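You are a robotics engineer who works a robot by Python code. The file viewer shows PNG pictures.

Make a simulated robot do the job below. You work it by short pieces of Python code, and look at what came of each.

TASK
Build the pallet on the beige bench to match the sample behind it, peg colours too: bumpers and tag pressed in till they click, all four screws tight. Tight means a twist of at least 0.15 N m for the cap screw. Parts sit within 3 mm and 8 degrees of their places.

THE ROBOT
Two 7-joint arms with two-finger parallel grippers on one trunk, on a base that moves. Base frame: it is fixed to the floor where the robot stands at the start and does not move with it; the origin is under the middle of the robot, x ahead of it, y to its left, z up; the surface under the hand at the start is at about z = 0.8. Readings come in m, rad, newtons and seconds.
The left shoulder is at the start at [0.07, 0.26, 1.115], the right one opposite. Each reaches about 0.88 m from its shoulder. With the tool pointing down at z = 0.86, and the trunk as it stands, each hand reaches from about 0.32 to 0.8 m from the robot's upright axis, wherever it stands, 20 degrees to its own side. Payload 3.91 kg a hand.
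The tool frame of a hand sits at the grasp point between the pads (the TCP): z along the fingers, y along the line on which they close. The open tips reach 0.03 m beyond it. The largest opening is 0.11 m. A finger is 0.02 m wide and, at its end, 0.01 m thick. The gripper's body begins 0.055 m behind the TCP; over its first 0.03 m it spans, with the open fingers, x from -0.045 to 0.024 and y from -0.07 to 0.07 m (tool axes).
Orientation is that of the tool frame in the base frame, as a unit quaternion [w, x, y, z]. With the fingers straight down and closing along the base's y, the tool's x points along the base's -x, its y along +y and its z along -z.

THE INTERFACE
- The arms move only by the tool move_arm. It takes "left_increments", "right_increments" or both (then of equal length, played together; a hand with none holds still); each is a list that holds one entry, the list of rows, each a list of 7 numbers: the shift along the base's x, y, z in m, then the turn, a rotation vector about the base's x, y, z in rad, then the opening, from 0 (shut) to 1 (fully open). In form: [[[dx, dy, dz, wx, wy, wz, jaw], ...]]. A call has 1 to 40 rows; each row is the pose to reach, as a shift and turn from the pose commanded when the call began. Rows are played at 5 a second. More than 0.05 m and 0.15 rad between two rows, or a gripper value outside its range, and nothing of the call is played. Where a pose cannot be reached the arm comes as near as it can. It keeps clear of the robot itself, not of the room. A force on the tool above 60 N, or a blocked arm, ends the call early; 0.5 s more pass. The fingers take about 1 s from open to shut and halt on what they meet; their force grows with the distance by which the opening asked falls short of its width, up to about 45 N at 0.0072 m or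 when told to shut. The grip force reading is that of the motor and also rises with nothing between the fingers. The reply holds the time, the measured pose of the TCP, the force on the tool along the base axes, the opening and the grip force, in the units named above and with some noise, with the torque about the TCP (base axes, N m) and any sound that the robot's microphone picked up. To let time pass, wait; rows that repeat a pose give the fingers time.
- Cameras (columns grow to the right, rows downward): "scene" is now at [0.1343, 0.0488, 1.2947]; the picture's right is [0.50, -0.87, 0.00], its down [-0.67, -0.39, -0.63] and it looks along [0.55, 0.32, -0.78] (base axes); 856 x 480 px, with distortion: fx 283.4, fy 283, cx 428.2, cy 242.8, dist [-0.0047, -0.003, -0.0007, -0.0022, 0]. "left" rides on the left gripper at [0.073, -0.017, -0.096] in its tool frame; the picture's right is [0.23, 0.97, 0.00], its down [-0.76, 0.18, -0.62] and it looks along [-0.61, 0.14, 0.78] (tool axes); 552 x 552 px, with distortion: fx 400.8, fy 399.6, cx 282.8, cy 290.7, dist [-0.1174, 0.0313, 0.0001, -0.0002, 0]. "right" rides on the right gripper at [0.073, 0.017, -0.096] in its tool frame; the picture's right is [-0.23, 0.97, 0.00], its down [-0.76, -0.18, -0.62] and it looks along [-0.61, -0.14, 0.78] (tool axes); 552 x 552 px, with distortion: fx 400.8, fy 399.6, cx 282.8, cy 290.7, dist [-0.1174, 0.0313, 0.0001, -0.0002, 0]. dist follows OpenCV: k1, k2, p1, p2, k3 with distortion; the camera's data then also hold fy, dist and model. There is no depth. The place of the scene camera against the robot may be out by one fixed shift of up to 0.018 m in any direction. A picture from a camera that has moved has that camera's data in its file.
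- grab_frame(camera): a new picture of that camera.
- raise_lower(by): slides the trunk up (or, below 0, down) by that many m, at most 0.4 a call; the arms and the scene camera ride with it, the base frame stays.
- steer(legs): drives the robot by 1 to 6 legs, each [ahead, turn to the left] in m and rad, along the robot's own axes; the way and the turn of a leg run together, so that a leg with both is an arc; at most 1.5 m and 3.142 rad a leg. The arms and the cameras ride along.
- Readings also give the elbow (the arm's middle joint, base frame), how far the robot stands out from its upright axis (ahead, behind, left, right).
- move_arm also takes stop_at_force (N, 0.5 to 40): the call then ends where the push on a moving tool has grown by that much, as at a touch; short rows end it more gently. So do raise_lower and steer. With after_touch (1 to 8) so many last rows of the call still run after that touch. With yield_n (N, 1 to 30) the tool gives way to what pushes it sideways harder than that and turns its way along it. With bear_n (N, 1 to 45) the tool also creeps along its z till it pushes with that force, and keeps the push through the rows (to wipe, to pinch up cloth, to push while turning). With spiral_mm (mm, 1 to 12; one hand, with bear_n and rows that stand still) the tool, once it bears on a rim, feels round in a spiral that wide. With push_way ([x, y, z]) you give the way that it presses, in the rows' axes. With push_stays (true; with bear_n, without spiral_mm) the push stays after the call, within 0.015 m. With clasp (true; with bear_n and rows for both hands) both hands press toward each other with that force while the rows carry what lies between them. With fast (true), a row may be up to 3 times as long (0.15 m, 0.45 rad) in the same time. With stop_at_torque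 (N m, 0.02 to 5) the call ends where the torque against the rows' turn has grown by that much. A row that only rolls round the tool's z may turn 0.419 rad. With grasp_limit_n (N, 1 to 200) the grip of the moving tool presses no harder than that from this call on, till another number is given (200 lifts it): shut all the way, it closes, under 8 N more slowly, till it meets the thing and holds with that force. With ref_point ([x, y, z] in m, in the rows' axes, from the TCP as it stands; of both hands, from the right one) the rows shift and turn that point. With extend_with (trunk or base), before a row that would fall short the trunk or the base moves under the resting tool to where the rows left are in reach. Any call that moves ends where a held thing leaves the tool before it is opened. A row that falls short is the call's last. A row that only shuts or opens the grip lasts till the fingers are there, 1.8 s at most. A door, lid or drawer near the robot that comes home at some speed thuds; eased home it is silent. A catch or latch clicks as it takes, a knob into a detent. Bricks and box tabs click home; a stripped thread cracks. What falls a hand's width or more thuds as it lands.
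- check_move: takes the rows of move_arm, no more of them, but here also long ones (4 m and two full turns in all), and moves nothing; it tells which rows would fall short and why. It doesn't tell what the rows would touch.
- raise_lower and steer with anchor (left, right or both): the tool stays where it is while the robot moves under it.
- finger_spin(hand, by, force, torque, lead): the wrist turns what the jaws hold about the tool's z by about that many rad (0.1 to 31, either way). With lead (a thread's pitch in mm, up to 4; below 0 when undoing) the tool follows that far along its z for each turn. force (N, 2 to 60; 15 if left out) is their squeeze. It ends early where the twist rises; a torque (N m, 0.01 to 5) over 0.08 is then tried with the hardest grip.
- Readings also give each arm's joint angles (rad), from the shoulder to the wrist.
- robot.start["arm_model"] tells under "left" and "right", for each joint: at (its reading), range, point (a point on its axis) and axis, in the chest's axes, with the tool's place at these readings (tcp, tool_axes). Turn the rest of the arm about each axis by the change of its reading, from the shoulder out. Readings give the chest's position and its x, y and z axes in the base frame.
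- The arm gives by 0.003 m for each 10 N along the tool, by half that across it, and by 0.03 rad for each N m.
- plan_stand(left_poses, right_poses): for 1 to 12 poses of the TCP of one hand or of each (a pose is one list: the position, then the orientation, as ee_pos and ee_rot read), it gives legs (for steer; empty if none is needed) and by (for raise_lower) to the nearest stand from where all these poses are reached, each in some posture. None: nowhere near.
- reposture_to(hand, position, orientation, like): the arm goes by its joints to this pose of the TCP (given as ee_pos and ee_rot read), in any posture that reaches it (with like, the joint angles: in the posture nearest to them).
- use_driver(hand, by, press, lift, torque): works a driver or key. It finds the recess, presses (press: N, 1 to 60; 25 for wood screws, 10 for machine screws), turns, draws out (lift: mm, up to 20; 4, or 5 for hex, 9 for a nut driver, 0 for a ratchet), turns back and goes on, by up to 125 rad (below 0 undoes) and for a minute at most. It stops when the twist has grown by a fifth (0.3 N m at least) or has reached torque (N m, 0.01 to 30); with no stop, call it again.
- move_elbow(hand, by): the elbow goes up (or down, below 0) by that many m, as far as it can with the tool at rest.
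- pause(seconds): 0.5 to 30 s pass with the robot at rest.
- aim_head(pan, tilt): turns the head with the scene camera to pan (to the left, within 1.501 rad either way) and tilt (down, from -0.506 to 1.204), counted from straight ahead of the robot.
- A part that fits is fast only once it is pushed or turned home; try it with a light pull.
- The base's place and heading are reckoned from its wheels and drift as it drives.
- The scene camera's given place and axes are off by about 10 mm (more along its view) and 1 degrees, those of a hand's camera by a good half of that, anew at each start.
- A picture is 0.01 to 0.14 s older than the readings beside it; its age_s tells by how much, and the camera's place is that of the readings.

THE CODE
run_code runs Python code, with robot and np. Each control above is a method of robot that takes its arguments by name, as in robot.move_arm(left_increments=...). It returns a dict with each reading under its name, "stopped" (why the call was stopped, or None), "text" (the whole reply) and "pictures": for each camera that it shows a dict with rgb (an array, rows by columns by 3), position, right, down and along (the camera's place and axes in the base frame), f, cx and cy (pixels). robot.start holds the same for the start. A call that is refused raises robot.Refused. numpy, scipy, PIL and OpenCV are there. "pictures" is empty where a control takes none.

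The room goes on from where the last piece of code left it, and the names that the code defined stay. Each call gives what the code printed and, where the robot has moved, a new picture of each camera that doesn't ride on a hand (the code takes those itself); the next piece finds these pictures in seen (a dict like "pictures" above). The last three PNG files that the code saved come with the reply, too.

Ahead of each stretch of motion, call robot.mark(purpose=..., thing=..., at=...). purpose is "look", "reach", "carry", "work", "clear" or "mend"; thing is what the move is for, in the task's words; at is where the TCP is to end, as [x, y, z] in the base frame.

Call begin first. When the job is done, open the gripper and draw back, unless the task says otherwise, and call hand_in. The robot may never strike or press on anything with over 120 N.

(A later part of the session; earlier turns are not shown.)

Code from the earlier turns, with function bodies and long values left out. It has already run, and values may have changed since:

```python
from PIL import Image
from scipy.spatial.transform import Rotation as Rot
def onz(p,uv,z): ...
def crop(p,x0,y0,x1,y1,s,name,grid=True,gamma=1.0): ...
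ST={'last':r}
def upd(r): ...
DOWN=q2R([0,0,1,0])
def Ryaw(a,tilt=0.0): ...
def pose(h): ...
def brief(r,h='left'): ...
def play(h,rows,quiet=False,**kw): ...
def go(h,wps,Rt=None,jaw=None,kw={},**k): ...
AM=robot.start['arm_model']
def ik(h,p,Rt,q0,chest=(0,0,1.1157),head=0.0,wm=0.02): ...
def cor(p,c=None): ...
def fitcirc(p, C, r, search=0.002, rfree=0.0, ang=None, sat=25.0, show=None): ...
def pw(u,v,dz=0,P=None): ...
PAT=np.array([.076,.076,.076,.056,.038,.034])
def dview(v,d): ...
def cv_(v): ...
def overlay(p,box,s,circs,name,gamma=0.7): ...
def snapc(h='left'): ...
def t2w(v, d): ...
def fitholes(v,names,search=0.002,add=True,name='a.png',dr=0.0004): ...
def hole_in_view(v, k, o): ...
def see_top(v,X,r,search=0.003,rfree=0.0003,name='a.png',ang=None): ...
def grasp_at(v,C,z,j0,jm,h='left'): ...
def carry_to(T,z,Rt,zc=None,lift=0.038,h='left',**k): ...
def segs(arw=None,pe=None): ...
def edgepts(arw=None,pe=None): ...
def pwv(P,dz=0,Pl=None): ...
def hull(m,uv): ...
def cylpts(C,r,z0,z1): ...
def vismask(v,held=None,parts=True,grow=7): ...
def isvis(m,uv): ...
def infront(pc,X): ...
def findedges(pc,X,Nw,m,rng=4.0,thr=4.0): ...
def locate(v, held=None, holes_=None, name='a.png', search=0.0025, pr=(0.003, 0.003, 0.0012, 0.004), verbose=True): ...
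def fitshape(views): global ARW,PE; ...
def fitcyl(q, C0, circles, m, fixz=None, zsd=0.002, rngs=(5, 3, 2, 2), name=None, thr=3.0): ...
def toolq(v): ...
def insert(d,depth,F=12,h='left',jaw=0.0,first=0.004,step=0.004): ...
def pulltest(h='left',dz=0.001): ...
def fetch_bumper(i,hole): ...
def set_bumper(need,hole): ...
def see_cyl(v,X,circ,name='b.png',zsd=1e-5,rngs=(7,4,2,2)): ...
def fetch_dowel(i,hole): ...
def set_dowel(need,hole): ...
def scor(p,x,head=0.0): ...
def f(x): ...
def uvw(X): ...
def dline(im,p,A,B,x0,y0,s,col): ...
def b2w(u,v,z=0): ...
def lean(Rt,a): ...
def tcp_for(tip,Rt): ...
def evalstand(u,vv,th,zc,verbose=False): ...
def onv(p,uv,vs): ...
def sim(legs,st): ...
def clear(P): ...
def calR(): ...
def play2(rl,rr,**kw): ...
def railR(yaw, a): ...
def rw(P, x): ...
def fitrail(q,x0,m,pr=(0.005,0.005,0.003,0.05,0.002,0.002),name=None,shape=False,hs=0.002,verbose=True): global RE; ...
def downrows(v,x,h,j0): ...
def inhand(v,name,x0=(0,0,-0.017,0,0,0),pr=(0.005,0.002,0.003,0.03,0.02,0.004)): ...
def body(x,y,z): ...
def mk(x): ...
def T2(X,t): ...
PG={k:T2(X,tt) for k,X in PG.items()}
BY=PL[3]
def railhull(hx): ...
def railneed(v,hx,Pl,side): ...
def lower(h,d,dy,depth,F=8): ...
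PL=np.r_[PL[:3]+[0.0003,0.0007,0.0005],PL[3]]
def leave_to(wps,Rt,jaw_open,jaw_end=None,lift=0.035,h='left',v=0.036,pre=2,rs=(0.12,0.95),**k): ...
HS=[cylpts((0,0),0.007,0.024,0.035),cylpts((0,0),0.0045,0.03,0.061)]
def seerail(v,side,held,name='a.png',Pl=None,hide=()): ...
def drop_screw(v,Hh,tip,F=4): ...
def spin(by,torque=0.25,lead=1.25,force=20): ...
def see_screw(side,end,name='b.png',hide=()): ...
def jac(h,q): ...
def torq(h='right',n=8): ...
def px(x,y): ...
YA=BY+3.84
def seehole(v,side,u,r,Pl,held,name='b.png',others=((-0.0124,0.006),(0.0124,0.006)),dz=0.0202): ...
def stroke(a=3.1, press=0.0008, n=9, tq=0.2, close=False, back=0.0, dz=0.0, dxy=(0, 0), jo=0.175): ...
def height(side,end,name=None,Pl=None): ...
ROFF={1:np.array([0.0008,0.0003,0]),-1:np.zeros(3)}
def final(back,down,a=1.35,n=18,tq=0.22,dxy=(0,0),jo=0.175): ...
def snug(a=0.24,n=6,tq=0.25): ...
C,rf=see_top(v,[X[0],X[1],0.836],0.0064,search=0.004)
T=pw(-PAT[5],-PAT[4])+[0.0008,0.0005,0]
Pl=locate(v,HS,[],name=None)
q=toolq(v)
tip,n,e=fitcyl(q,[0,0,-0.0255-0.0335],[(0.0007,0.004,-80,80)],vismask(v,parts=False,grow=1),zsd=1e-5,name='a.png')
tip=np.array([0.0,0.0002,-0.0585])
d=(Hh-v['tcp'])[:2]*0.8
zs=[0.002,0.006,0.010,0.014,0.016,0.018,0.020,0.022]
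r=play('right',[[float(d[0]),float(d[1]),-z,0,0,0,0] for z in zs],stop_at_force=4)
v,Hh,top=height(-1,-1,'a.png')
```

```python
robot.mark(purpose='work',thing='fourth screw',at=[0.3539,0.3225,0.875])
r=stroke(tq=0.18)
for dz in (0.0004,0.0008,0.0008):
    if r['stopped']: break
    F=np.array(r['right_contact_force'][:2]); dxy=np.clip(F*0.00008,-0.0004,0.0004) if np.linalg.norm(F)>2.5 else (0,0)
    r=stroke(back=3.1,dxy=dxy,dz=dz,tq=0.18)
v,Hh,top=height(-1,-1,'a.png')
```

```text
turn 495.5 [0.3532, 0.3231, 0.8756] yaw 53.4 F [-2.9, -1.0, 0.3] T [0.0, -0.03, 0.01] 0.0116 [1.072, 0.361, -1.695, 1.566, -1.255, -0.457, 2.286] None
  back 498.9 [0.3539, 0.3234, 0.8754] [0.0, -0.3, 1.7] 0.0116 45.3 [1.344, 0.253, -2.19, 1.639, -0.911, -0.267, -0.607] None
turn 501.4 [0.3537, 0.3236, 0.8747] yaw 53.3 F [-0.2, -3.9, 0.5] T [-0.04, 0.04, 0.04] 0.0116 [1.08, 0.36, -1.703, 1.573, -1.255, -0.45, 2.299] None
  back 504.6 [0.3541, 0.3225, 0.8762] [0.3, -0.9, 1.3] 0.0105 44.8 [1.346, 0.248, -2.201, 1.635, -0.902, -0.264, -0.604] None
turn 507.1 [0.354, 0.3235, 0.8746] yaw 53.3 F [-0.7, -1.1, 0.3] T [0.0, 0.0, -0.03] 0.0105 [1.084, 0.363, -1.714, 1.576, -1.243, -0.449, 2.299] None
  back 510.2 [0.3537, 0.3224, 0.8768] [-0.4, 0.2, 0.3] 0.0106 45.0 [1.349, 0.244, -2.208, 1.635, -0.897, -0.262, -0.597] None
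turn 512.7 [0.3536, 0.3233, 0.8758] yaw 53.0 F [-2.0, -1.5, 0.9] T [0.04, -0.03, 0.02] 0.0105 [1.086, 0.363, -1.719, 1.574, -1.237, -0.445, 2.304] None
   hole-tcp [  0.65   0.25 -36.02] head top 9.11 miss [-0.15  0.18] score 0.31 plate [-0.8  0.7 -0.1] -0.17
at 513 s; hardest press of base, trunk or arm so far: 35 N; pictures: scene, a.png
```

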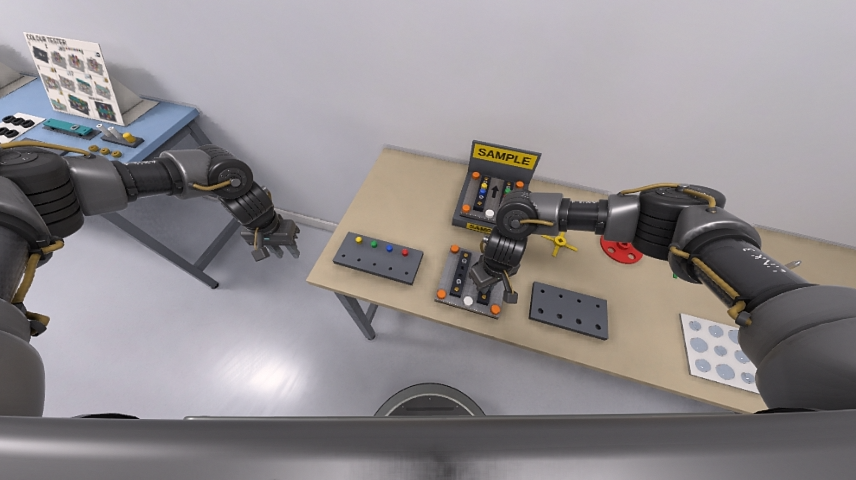

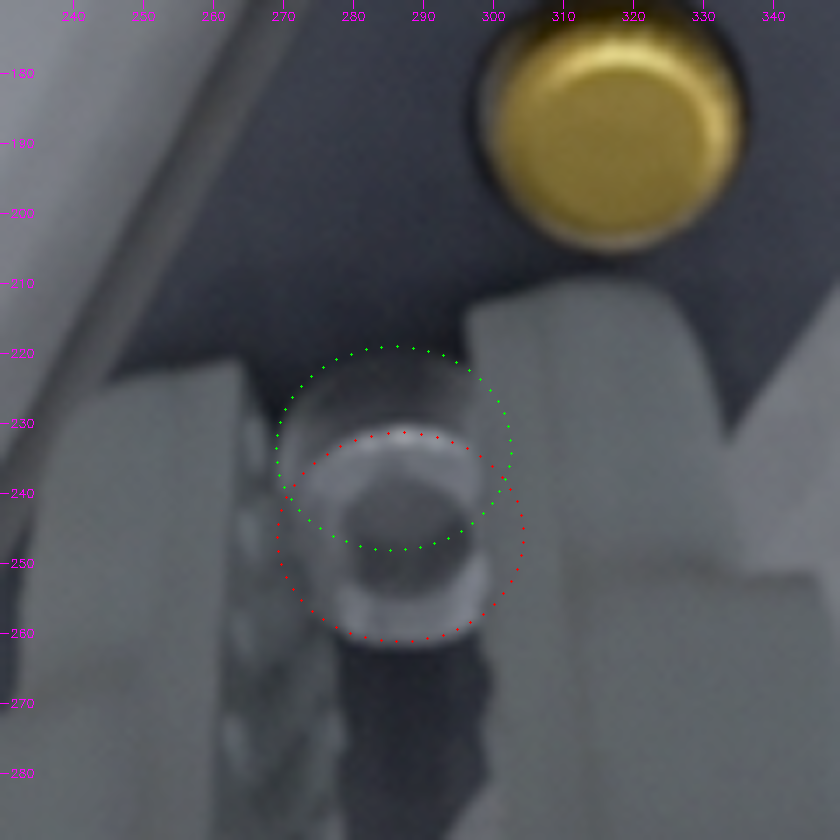

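```python
for dz in (0.0006,0.0006,0.0003,0.0006):
    F=np.array(r['right_contact_force'][:2]); dxy=np.clip(F*0.00006,-0.0003,0.0003) if np.linalg.norm(F)>3.5 else (0,0)
    r=stroke(back=3.1,dxy=dxy,dz=dz,tq=0.17)
    if r['stopped']: break
v,Hh,top=height(-1,-1,'a.png')
if not r['stopped']:
    r,vb,an=final(3.1,0.0027,a=1.15,n=10,tq=0.19)
    v=snapc('right'); Image.fromarray(np.hstack([crop(w,255,215,320,280,7,'b.png',gamma=0.5,grid=False) for w in (vb,v)])).save('b.png')
```

```text
back 515.9 [0.3545, 0.3231, 0.8758] [-1.2, -0.5, 1.4] 0.0105 44.9 [1.337, 0.251, -2.189, 1.63, -0.911, -0.267, -0.613] None
turn 518.5 [0.3552, 0.3225, 0.8737] yaw 53.5 F [-1.5, -0.1, -0.5] T [0.05, 0.01, 0.04] 0.0105 [1.077, 0.365, -1.702, 1.573, -1.246, -0.454, 2.286] None
  back 521.5 [0.3548, 0.3239, 0.8759] [0.5, -0.2, 0.4] 0.0105 44.5 [1.34, 0.253, -2.196, 1.628, -0.899, -0.262, -0.611] None
turn 523.9 [0.3531, 0.3211, 0.8735] yaw 53.0 F [-2.4, -2.2, -0.2] T [-0.16, 0.03, 0.04] 0.0105 [1.082, 0.361, -1.712, 1.574, -1.244, -0.454, 2.302] None
  back 527.3 [0.3532, 0.3244, 0.8753] [-0.9, 1.4, 0.4] 0.0105 45.3 [1.344, 0.246, -2.206, 1.63, -0.895, -0.262, -0.609] None
turn 529.7 [0.354, 0.3227, 0.8739] yaw 53.1 F [-2.1, -0.6, -0.4] T [0.07, -0.08, -0.01] 0.0105 [1.082, 0.363, -1.714, 1.573, -1.237, -0.449, 2.293] None
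  back 532.9 [0.3529, 0.3233, 0.8748] [-0.4, -0.1, -0.3] 0.0105 44.7 [1.333, 0.25, -2.187, 1.623, -0.913, -0.267, -0.618] None
turn 535.3 [0.3532, 0.3223, 0.8735] yaw 53.5 F [-1.9, -3.0, 0.6] T [-0.08, 0.06, 0.1] 0.0105 [1.068, 0.361, -1.695, 1.566, -1.255, -0.464, 2.283] None
   hole-tcp [  0.98   0.6  -34.14] head top 6.6 miss [-0.2   0.23] score 0.31 plate [ 0.1 -0.6 -0.5] -1.46
  back 538.5 [0.3544, 0.3233, 0.8702] [-0.2, -0.9, 0.8] [0.03, -0.01, 0.01] 0.0115 44.6 None
turn 539.5 [0.3547, 0.3235, 0.8702] turned 7.4 F [0.3, -1.2, 0.7] T [0.01, -0.04, -0.12] 0.0115 [1.311, 0.258, -2.162, 1.609, -0.925, -0.276, -0.511] stopped in row 3 (right hand): the torque grew by the amount asked; the commanded pose is now the measured one
at 539 s; hardest press of base, trunk or arm so far: 35 N; pictures: scene, a.png, b.png
```

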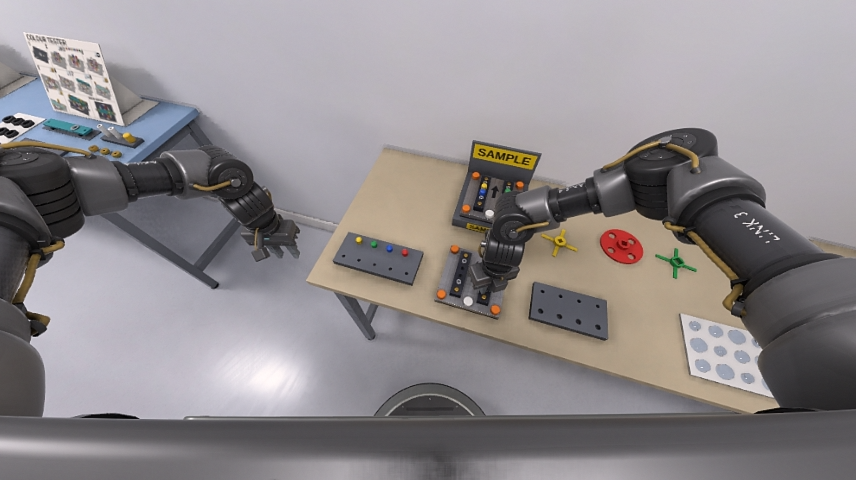

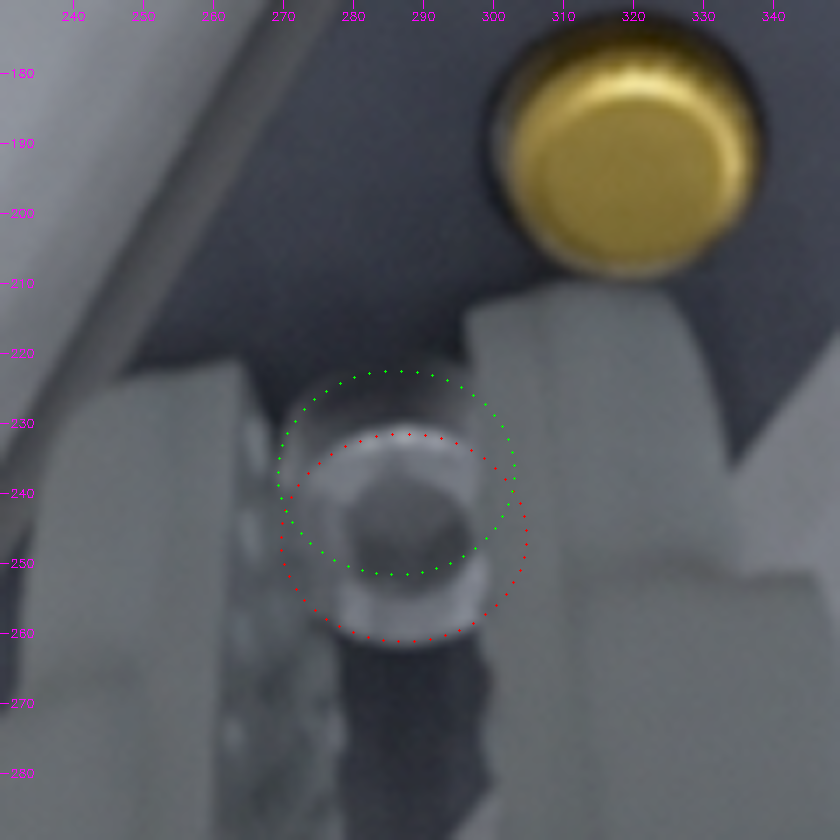

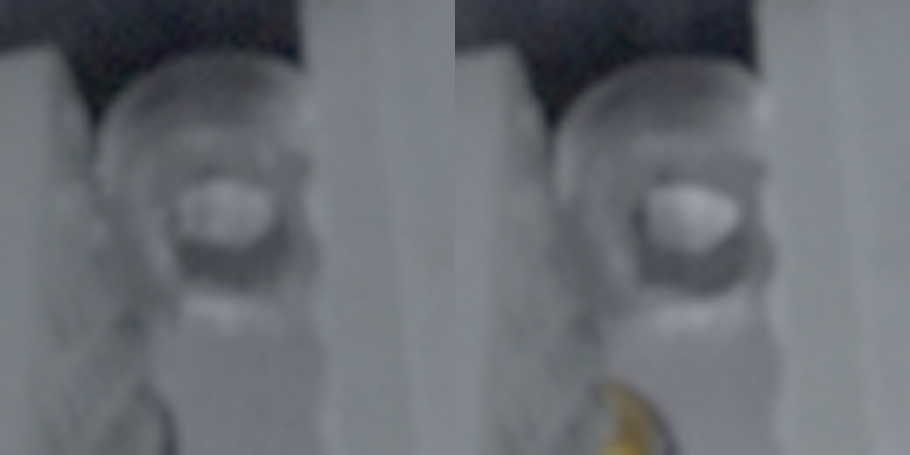

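```python
HH=[cylpts((0,0),0.0075,0.018,0.040)]
vb=snapc('right'); locate(vb,HH,[],name=None)
r=play('right',[[0,0,0,0,0,-a,0] for a in (0.09,0.18,0.27,0.36,0.45)])
v=snapc('right'); Pl=locate(v,HH,[],name='a.png')
Image.fromarray(np.hstack([crop(w,255,215,320,280,8,'b.png',gamma=0.5,grid=False) for w in (vb,v)])).save('b.png')
```

```text
plate-PL mm [-0.05  0.8  -1.43] deg -0.1 sd [0.12 0.08 0.29] edges 68 []
right t 540.9 pos [0.3543, 0.3234, 0.8702] ypr [-1.6158e+02  4.0000e-02 -4.7000e-01] F [-0.2, -0.4, 0.5] T [0.01, 0.0, 0.21] gap 0.0121 gf 45.5 | stopped: None ["right joints allow a turn about the tool's z of: [3.316, -3.142]", 'hardest press of base, trunk or arm so far: 35 N', 'stops so far: 2']
plate-PL mm [ 0.26  0.54 -1.2 ] deg -0.29 sd [0.1  0.08 0.25] edges 90 []
at 541 s; hardest press of base, trunk or arm so far: 35 N; pictures: scene, a.png, b.png
```

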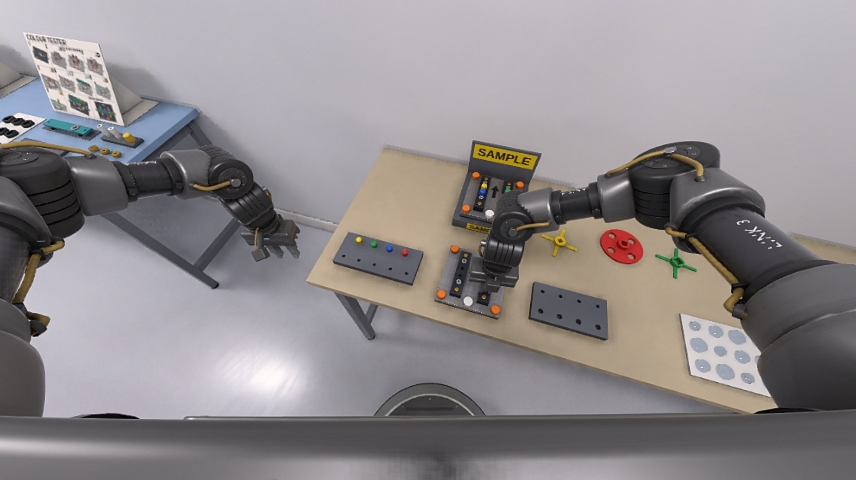

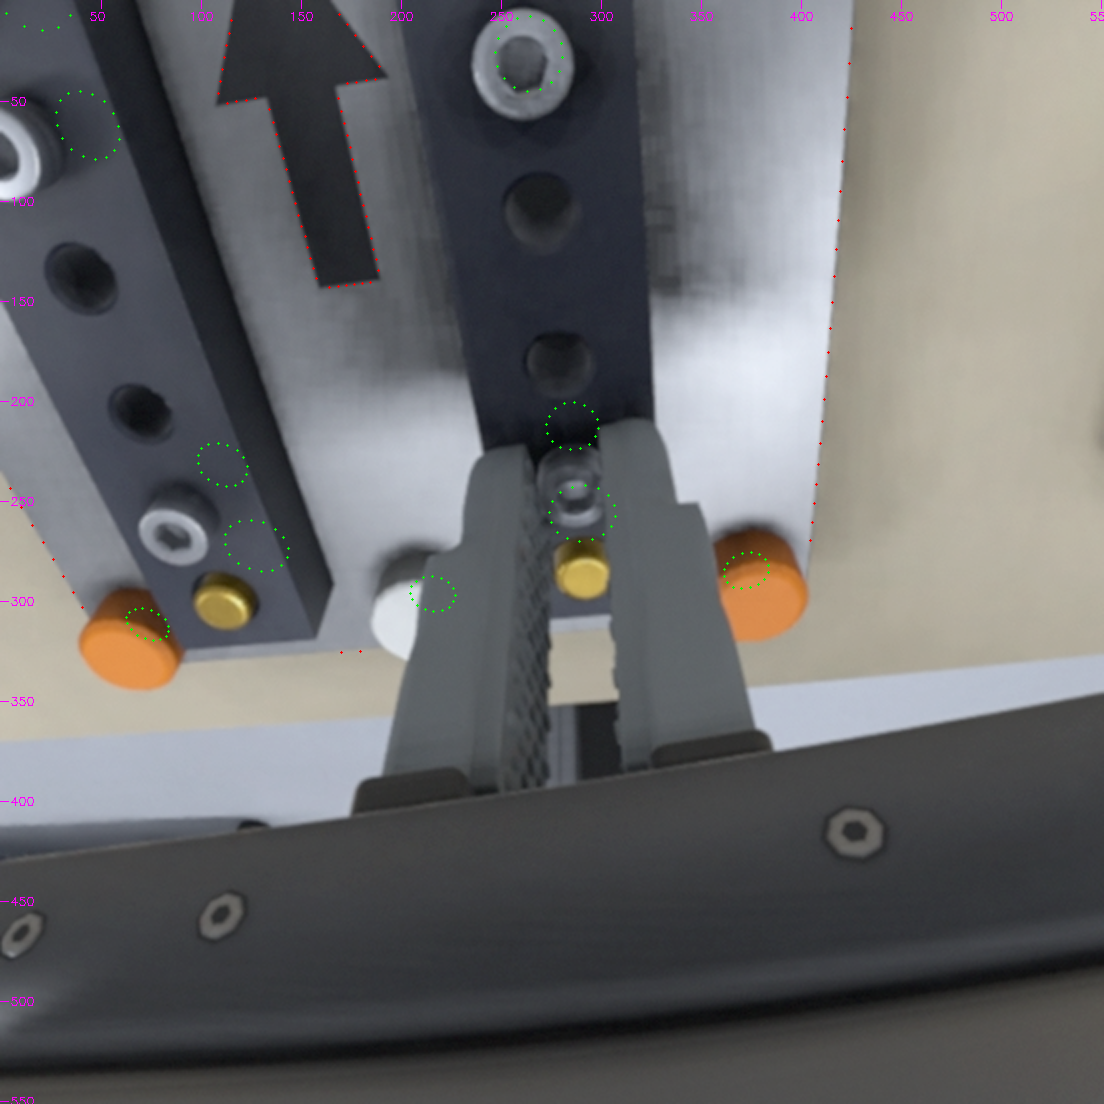

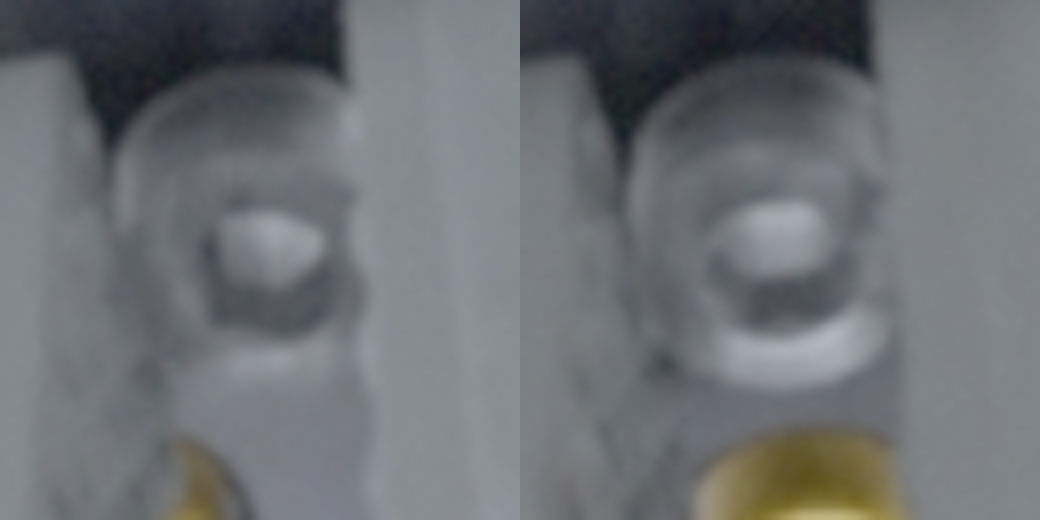

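```python
r=ST['last']; ch=np.array(r['chest position']); hd=r['robot x, y, heading'][2]; ql=np.array(r['left_joint angles']); print(ch,hd,ql,np.array(AM['left']['range']).round(2).tolist())
for h2 in (0.19,0.14,0.09):
    print('heading',h2)
    for nm,p in (('yellow',PG['yellow']+[0,0,0.025]),('red',PG['red']+[0,0,0.025]),('LF',pw(0.0124,PAT[4],0.06)),('RF',pw(0.0124,-PAT[4],0.06)),('RN',pw(-0.0124,-PAT[4],0.06))):
        q,e,m=ik('left',p,Ryaw(BY),ql,ch,h2); print('  ',nm,np.round(q,2),round(e,4),np.round(m.min(),2))
pl,Rl=pose('left'); print((Rl*DOWN.inv()).as_euler('zyx'))
for dh in (-0.30,-0.35,-0.40):
    c=np.array(r['robot x, y, heading'][:2]); Rz=Rot.from_rotvec([0,0,dh]); print(dh,np.round(Rz.apply(pl-np.r_[c,0])+np.r_[c,0],3),np.round(Rz.apply(np.array([0.37,0.17,0.95])-np.r_[c,0])+np.r_[c,0],3))
```

```text
[-0.1038  0.2453  1.3924] 0.487 [ 1.344  0.754 -1.941  1.426 -1.033 -0.091  2.243] [[-1.15, 2.97], [-0.4, 2.57], [-2.57, 2.57], [0.03, 2.51], [-1.47, 1.47], [-2.01, 2.01], [-3.0, 3.0]]
heading 0.19
   yellow [ 1.22  0.69 -1.97  1.25 -0.9  -0.07  2.16] 0.0 0.56
   red [ 1.21  0.44 -1.91  1.31 -1.01 -0.19  2.44] 0.0 0.46
   LF [ 1.2   0.07 -1.87  1.16 -1.13 -0.21  2.67] 0.0 0.33
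   RF [ 1.19 -0.15 -1.88  0.92 -1.15 -0.16  2.66] 0.0 0.25
   RN [ 1.15 -0.1  -1.81  1.04 -1.2  -0.26  2.72] 0.0 0.27
heading 0.14
   yellow [ 1.21  0.76 -1.97  1.3  -0.88 -0.09  2.18] 0.0 0.58
   red [ 1.2   0.51 -1.91  1.37 -0.99 -0.22  2.47] 0.0 0.47
   LF [ 1.19  0.14 -1.82  1.22 -1.15 -0.26  2.7 ] 0.0 0.3
   RF [ 1.18 -0.07 -1.83  1.   -1.17 -0.21  2.7 ] 0.0 0.3
   RN [ 1.14 -0.03 -1.77  1.12 -1.22 -0.31  2.75] 0.0 0.25
heading 0.09
   yellow [ 1.2   0.84 -1.97  1.36 -0.86 -0.11  2.2 ] 0.0 0.6
   red [ 1.19  0.58 -1.91  1.43 -0.98 -0.24  2.5 ] 0.0 0.49
   LF [ 1.17  0.22 -1.78  1.29 -1.17 -0.3   2.73] 0.0 0.28
   RF [ 1.16  0.01 -1.77  1.08 -1.19 -0.27  2.73] 0.0 0.27
   RN [ 1.12  0.04 -1.72  1.19 -1.24 -0.35  2.79] 0.0 0.21
[0.47879293 0.00436231 0.00099499]
-0.3 [0.332 0.721 0.924] [0.327 0.033 0.95 ]
-0.35 [0.355 0.699 0.924] [0.315 0.012 0.95 ]
-0.4 [0.378 0.675 0.924] [ 0.303 -0.009  0.95 ]
at 541 s; hardest press of base, trunk or arm so far: 35 N; pictures: none, as the robot has not moved
```

```python
robot.mark(purpose='clear',thing='fourth screw',at=[0.36,0.16,0.95])
r=leave_to([(0.36,0.16,0.95)],None,0.19,0.3,lift=0.045,h='right')
robot.mark(purpose='reach',thing='yellow peg',at=[0.355,0.699,0.924])
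r=upd(robot.steer(legs=[[0,-0.35]])); brief(r,'left'); print(r['robot x, y, heading'],r['left_joint angles'],r['right_ee_pos'])
v=snapc('left'); crop(v,0,0,552,552,2,'a.png',gamma=0.75)
sc=robot.grab_frame(camera='scene')['pictures']['scene']; sc['cam']='scene'
```

```text
right t 543.8 pos [0.3589, 0.1597, 0.9513] ypr [-1.6181e+02 -4.0000e-02 -2.3000e-01] F [0.5, 0.0, 0.9] T [0.01, -0.01, -0.01] gap 0.0329 gf 0.2 | stopped: None ["right joints allow a turn about the tool's z of: [3.142, -2.967]", 'hardest press of base, trunk or arm so far: 35 N', 'stops so far: 2']
left t 545.5 pos [0.3585, 0.6972, 0.9242] ypr [7.22 0.24 0.21] F [-0.1, 0.3, -0.7] T [-0.01, 0.01, -0.02] gap 0.0331 gf 0.2 | stopped: None ['hardest press of base, trunk or arm so far: 35 N', 'stops so far: 2']
[-0.106, 0.2451, 0.132] [1.344, 0.752, -1.939, 1.426, -1.035, -0.093, 2.243] [0.301, 0.0051, 0.9516]
at 546 s; hardest press of base, trunk or arm so far: 35 N; pictures: scene, a.png
```

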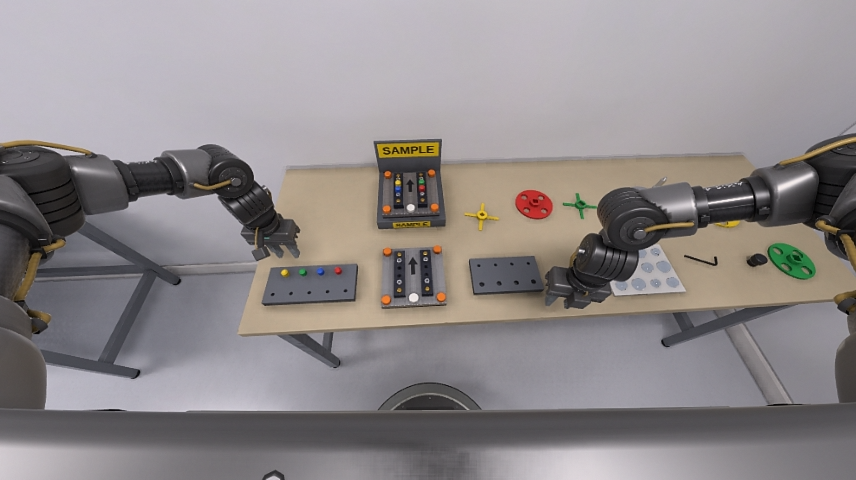

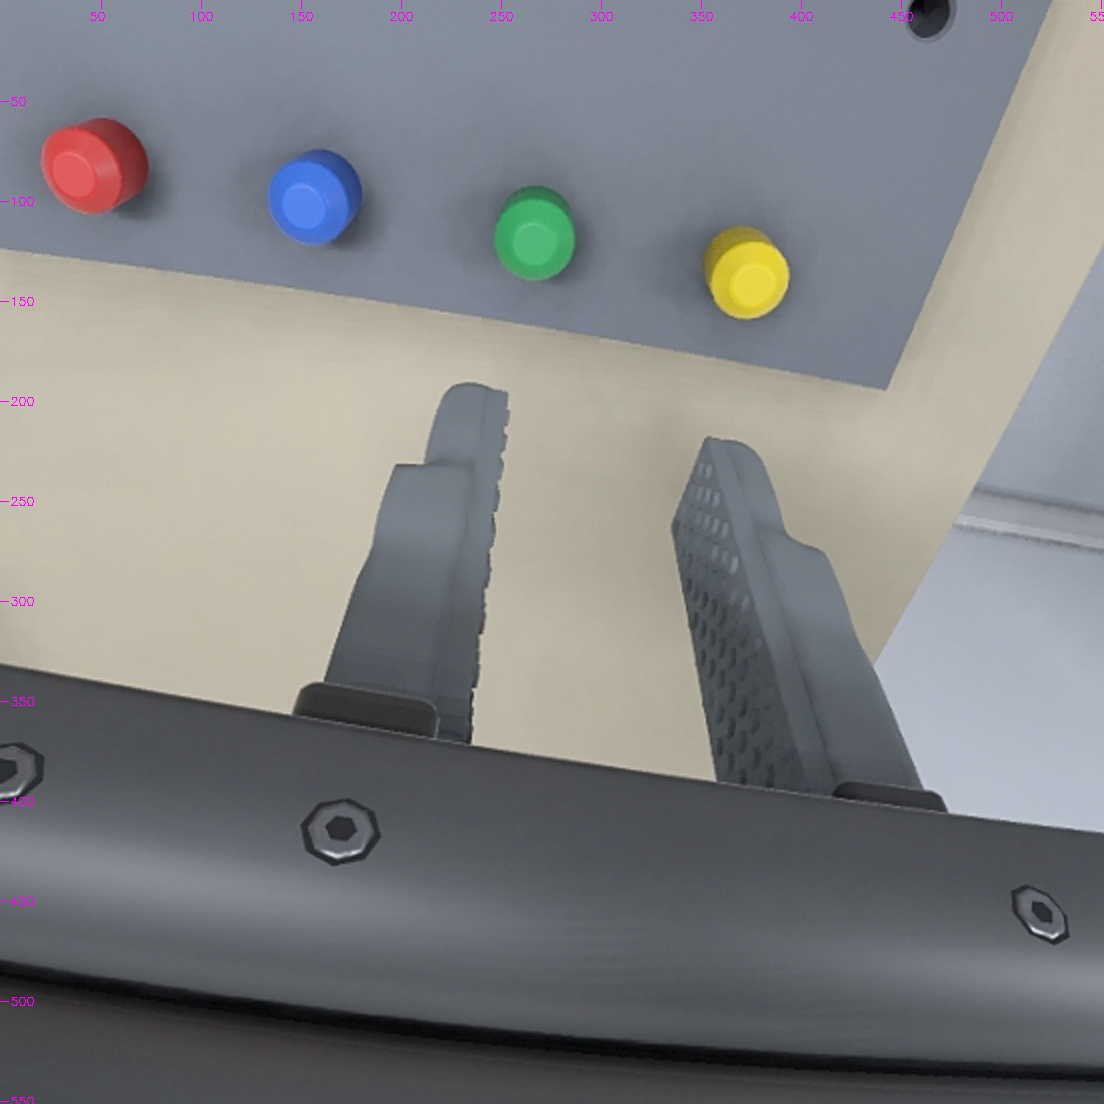

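```python
crop(sc,365,160,460,315,8,'s.png',gamma=0.8)
pc=cor(v); tops={'red':(37,87),'blue':(152,102.5),'green':(266.5,120.5),'yellow':(375,141.5)}
circ=[]
for k,uv in tops.items():
    X=onz(pc,np.array(uv,float),0.837); C,rf,s=fitcirc(pc,X,0.005,search=0.001,rfree=0.0005,sat=6.); print(k,np.round(C,4),round(rf,5),round(s,2),np.round((C-PG[k])*1e3,1)); circ+=[(C,rf),(C-[0,0,0.004],0.009),(C-[0,0,0.016],0.009)]
    tops[k]=C
overlay(pc,(0,40,220,140),5,circ[:6],'a.png'); overlay(pc,(220,80,420,175),5,circ[6:],'b.png')
P=np.array([tops[k] for k in ('red','blue','green','yellow')]); print(np.linalg.norm(np.diff(P,axis=0),axis=1),np.arctan2(-(P[3]-P[0])[0],(P[3]-P[0])[1]))
```

```text
red [0.3601 0.58   0.837 ] 0.00461 0.77 [1.1 1.7 0. ]
blue [0.3509 0.6291 0.837 ] 0.00464 0.76 [1.2 1.7 0. ]
green [0.3415 0.6785 0.837 ] 0.00471 0.69 [1.2 2.  0. ]
yellow [0.3326 0.7277 0.837 ] 0.00522 0.69 [1.7 2.1 0. ]
[0.04993721 0.05028114 0.04998489] 0.18449834902528872
at 546 s; hardest press of base, trunk or arm so far: 35 N; pictures: s.png, a.png, b.png
```

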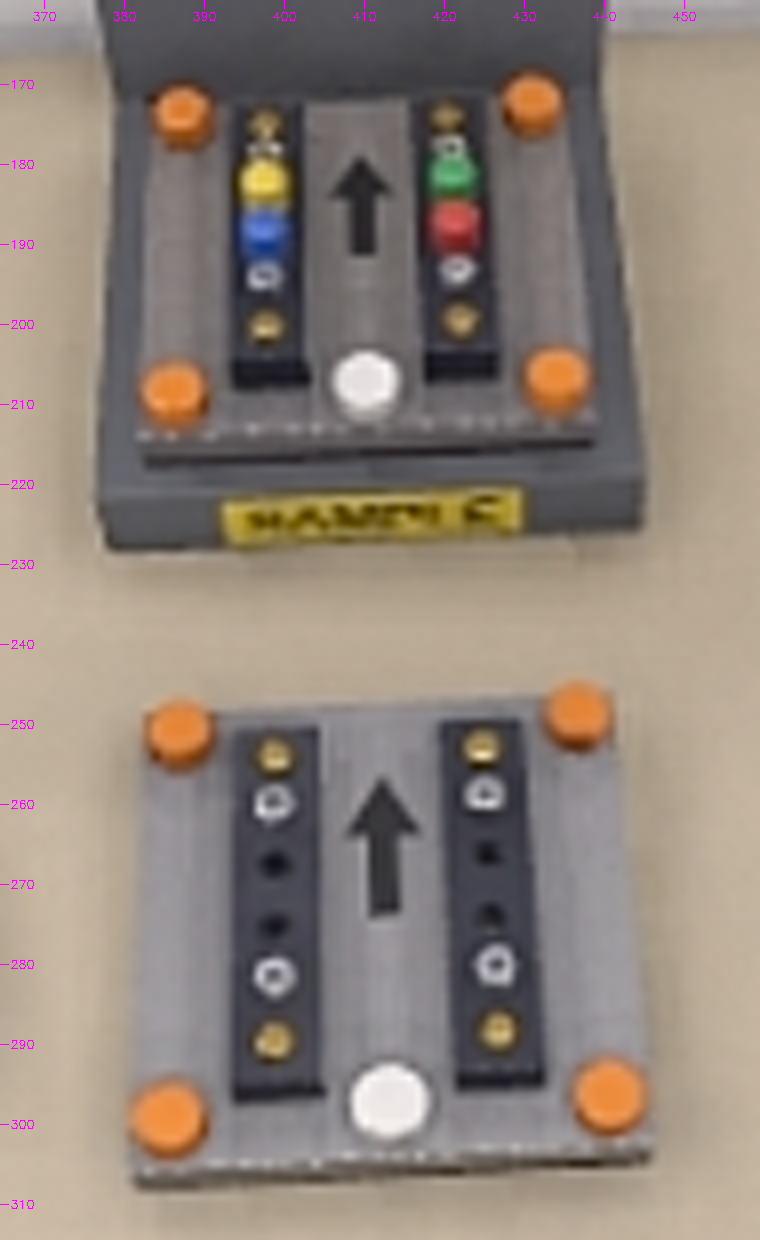

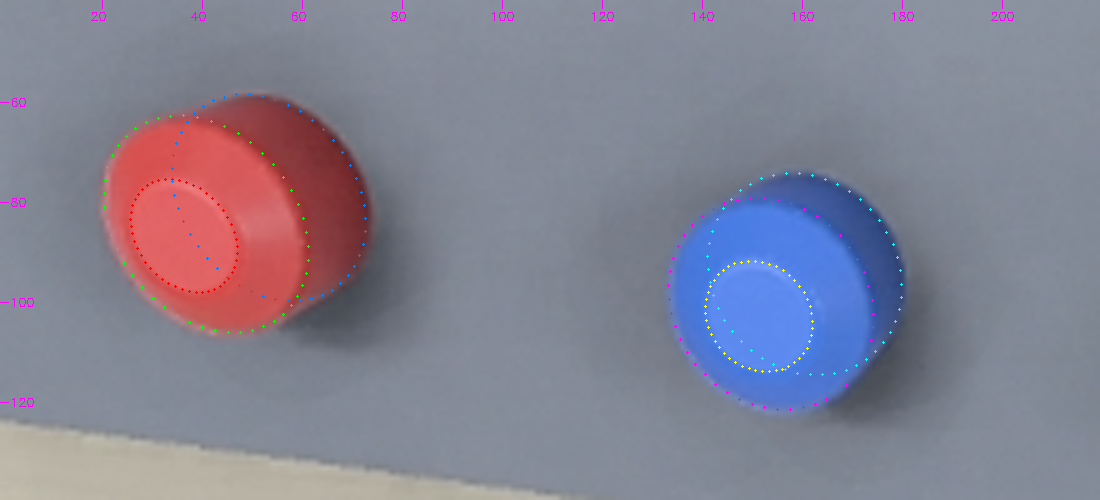

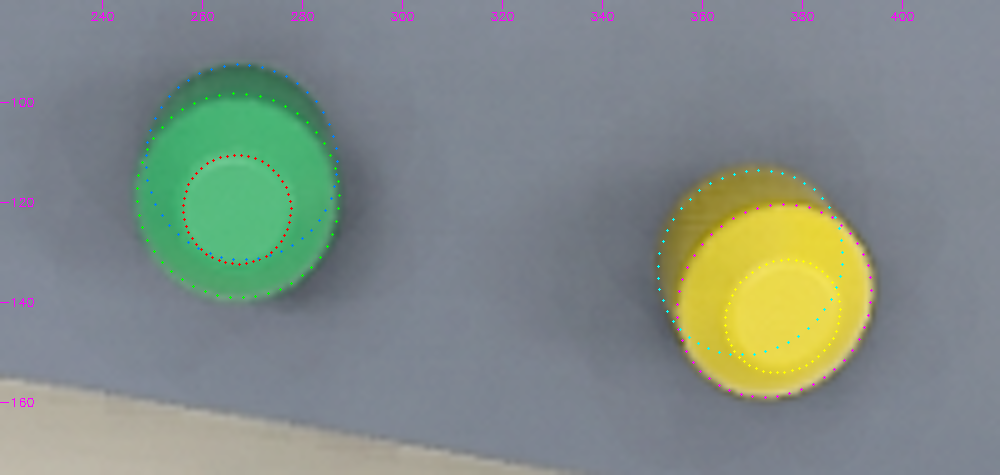

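```python
pcs=cor(sc)
def px(x,y): return np.array([365+x/8-0.5,160+y/8-0.5])
bm=np.array([onz(pcs,px(*p),PL[2]+0.013) for p in ((169,1116),(609,1094),(578,715),(180,731))])+Rot.from_rotvec([0,0,-0.355]).apply([-0.0093,0.0025,0])
bt=np.array([pw(-PAT[0],PAT[1],0.013),pw(-PAT[0],-PAT[1],0.013),pw(PAT[0],-PAT[1],0.013),pw(PAT[0],PAT[1],0.013)])
print(np.round((bm-bt)*1e3,1))
PG.update(tops)
PEG=[(0,0.0046,0,355),(-0.004,0.0089,0,355),(-0.016,0.0089,-70,70)]
YP=BY+0.03
X=PG['green']
robot.mark(purpose='reach',thing='green peg',at=[float(X[0]),float(X[1]),0.878])
r=go('left',[(X[0],X[1],0.897),(X[0],X[1],0.878)],Ryaw(YP),0.29,rad=0.015,n=6)
v=snapc('left'); C=see_cyl(v,X,PEG,name='a.png',rngs=(6,4,2,2))
```

```text
[[ 0.8 -0.7  0. ]
 [ 0.6 -0.3  0. ]
 [-0.2 -0.5  0. ]
 [ 0.7 -0.7  0. ]]
left t 547.2 pos [0.3419, 0.678, 0.8786] ypr [12.63 -0.15 -0.33] F [0.2, 0.6, -0.1] T [0.01, -0.03, 0.0] gap 0.0331 gf 0.1 | stopped: None ["left joints allow a turn about the tool's z of: [5.585, -0.698]", 'hardest press of base, trunk or arm so far: 35 N', 'stops so far: 2']
part [0.3424 0.6784 0.837 ] 167 0.53 from tcp [  0.49   0.37 -41.6 ]
at 547 s; hardest press of base, trunk or arm so far: 35 N; pictures: scene, a.png
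```

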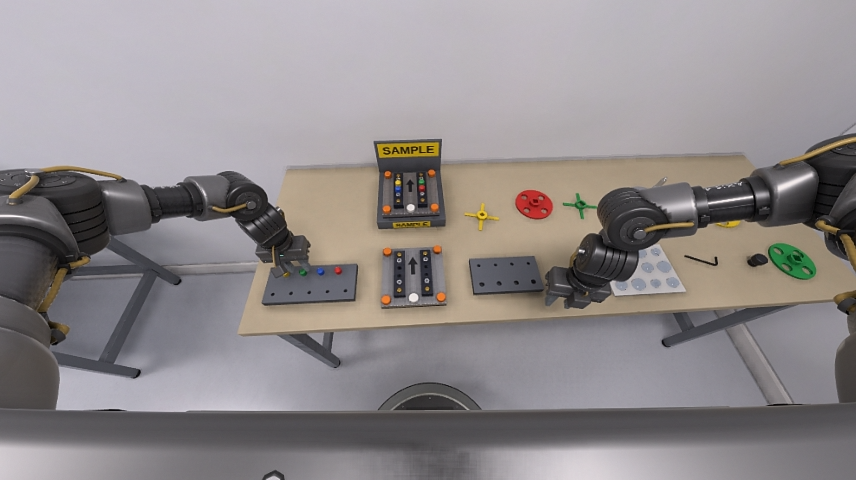

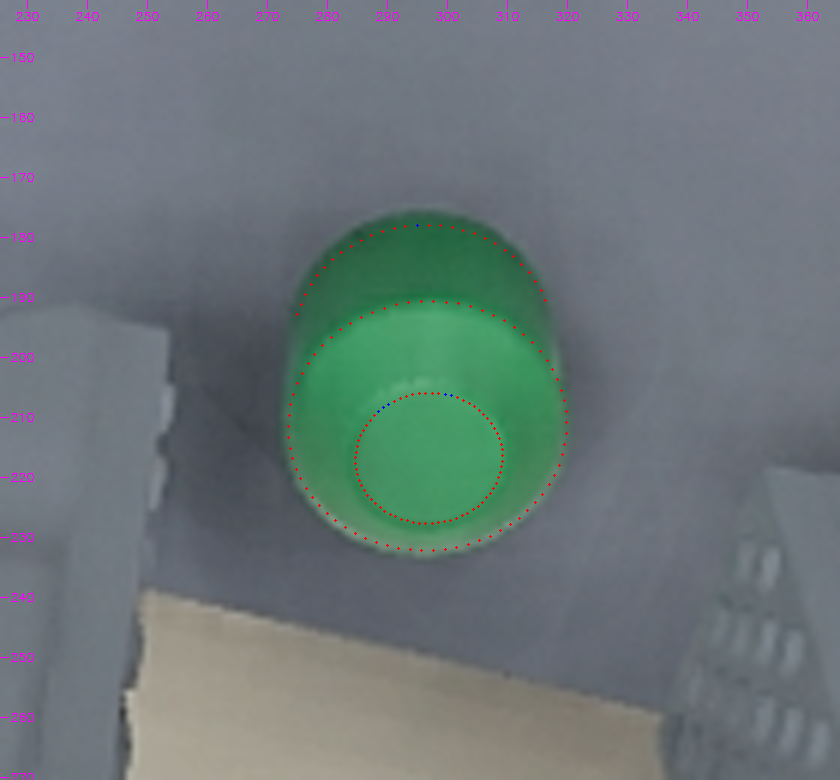

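```python
robot.mark(purpose='reach',thing='green peg',at=[float(C[0]),float(C[1]),0.856])
r=grasp_at(v,C,0.856,0.29,0.22,h='left')
assert 0.013<r['left_finger_gap']<0.020
vg=snapc('left')
T=pw(0.0124,-PAT[4])+[0.0012,-0.0003,0]
robot.mark(purpose='carry',thing='green peg',at=[float(T[0]),float(T[1]),0.905])
r=carry_to(T,0.905,Ryaw(YP),lift=0.062,h='left')
print(r['left_joint angles'])
v=snapc('left')
HP=[cylpts((0,0),0.0098,0.016,0.039),cylpts((0,0),0.006,0.037,0.058)]
Pl=locate(v,HP,[],name='a.png')
Image.fromarray(np.hstack([crop(w,240,130,360,290,5,'b.png',gamma=0.7) for w in (vg,v)])).save('b.png')
```

```text
left t 549.1 pos [0.3411, 0.6779, 0.8553] ypr [12.63 -0.14 -0.22] F [0.1, -0.5, -0.1] T [0.01, -0.02, 0.03] gap 0.0165 gf 44.7 | stopped: None ["left joints allow a turn about the tool's z of: [5.585, -0.873]", 'hardest press of base, trunk or arm so far: 35 N', 'stops so far: 2']
left t 552.9 pos [0.401, 0.3308, 0.9054] ypr [12.63  0.24  0.09] F [0.0, 0.3, -1.0] T [0.04, 0.0, 0.02] gap 0.0165 gf 45.1 | stopped: None ["left joints allow a turn about the tool's z of: [6.283, -0.349]", 'hardest press of base, trunk or arm so far: 35 N', 'stops so far: 2']
[1.243, -0.049, -1.85, 1.096, -1.196, -0.175, 2.817]
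plate-PL mm [-1.08 -2.   -0.66] deg -0.2 sd [0.2  0.15 0.33] edges 81 []
at 553 s; hardest press of base, trunk or arm so far: 35 N; pictures: scene, a.png, b.png
```

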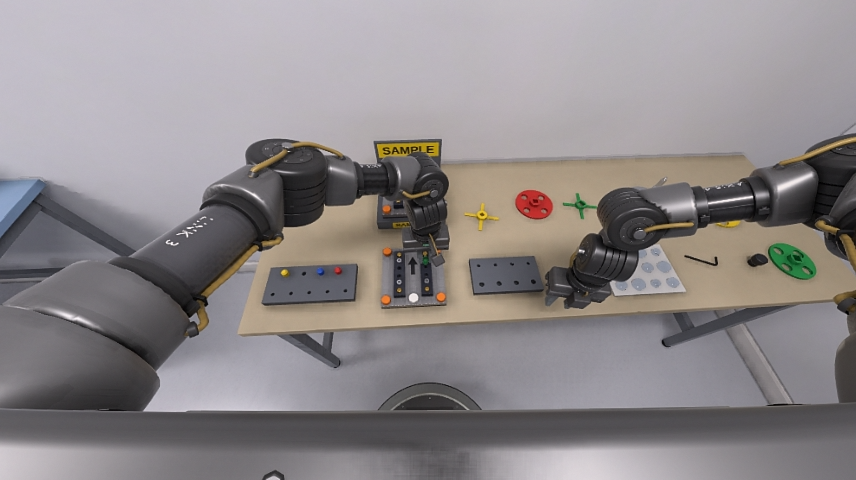

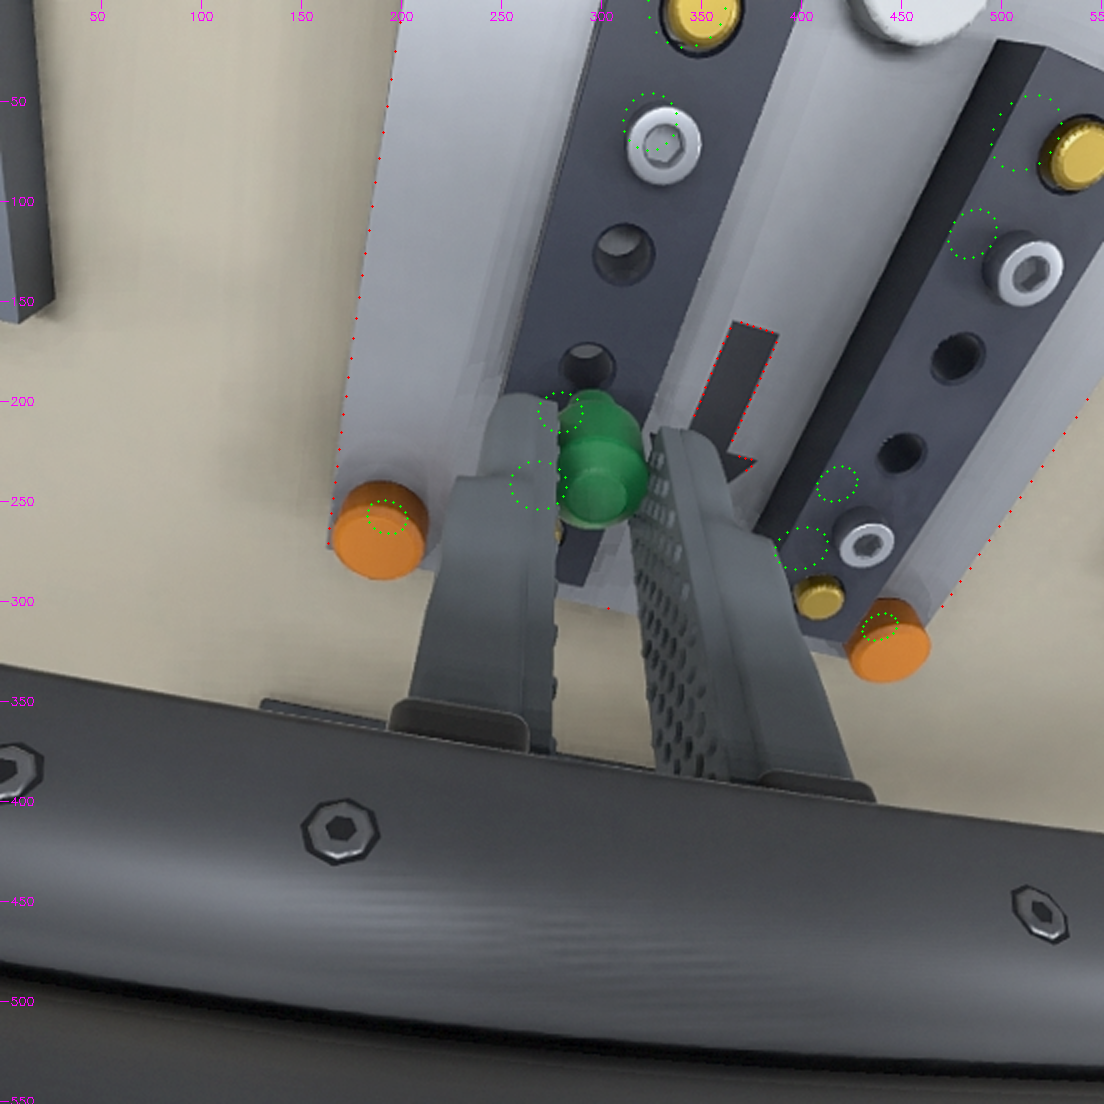

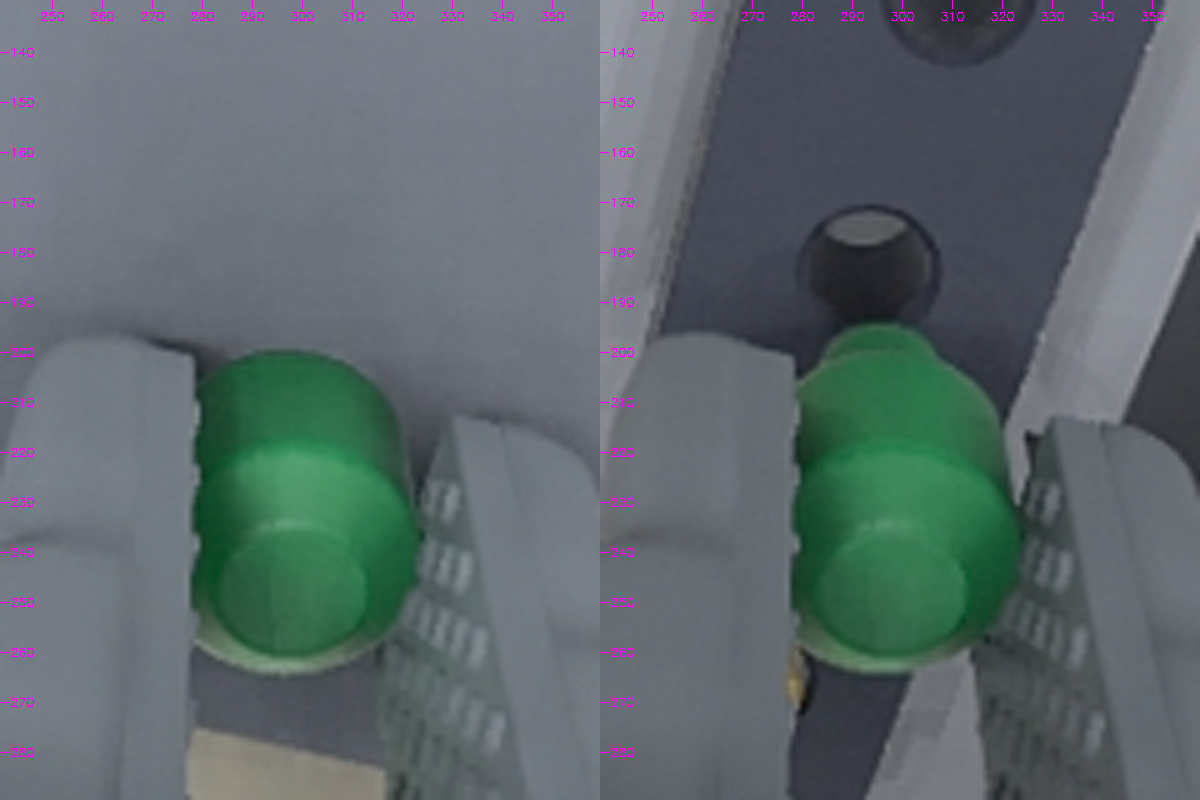

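```python
PEG=[(0,0.0048,0,355),(-0.004,0.009,0,355),(-0.0175,0.009,-60,60)]
def pegaxis(v,zt=-0.018,zsd=0.0007,name='a.png'):
    q=toolq(v); A,n,e=fitcyl(q,[0,0,zt],PEG,vismask(v,parts=False,grow=1),zsd=zsd,name=name,rngs=(5,3,2,2)); print('peg top in tool',np.round(A*1e3,2),n,round(e,2)); return A
A=pegaxis(v)
q=toolq(v)
for L in (0.012,0.014,0.016,0.018):
    t,n,e=fitcyl(q,[A[0],A[1],A[2]-0.0175-L],[(0,0.0048,-55,55)],vismask(v,parts=False,grow=1),zsd=1e-5); print(L,np.round(t*1e3,2),n,round(e,2))
Hh=seehole(v,-1,0.0124,0.006,Pl,HP,others=((-0.0124,0.006),))
print('hole - axis',np.round((Hh-v['tcp']-t2w(v,A))*1e3,2))
```

```text
peg top in tool [ -0.84  -0.35 -16.87] 118 0.48
Traceback (most recent call last):
  File "code143", line 8, in <module>
    t,n,e=fitcyl(q,[A[0],A[1],A[2]-0.0175-L],[(0,0.0048,-55,55)],vismask(v,parts=False,grow=1),zsd=1e-5); print(L,np.round(t*1e3,2),n,round(e,2))
                                                                 ~~~~~~~^^^^^^^^^^^^^^^^^^^^^^
  File "code29", line 22, in vismask
    h=v['cam']; m=np.zeros((552,552),np.uint8); tv=toolview(h); g=v['gap']/2
                                                   ~~~~~~~~^^^
  File "code15", line 5, in toolview
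    p=dict(L if h=='left' else R); p['position']=MP[h]; p['right'],p['down'],p['along']=MR[h]; return cor(p,c)
TypeError: 'float' object is not iterable
at 553 s; hardest press of base, trunk or arm so far: 35 N; pictures: a.png
```

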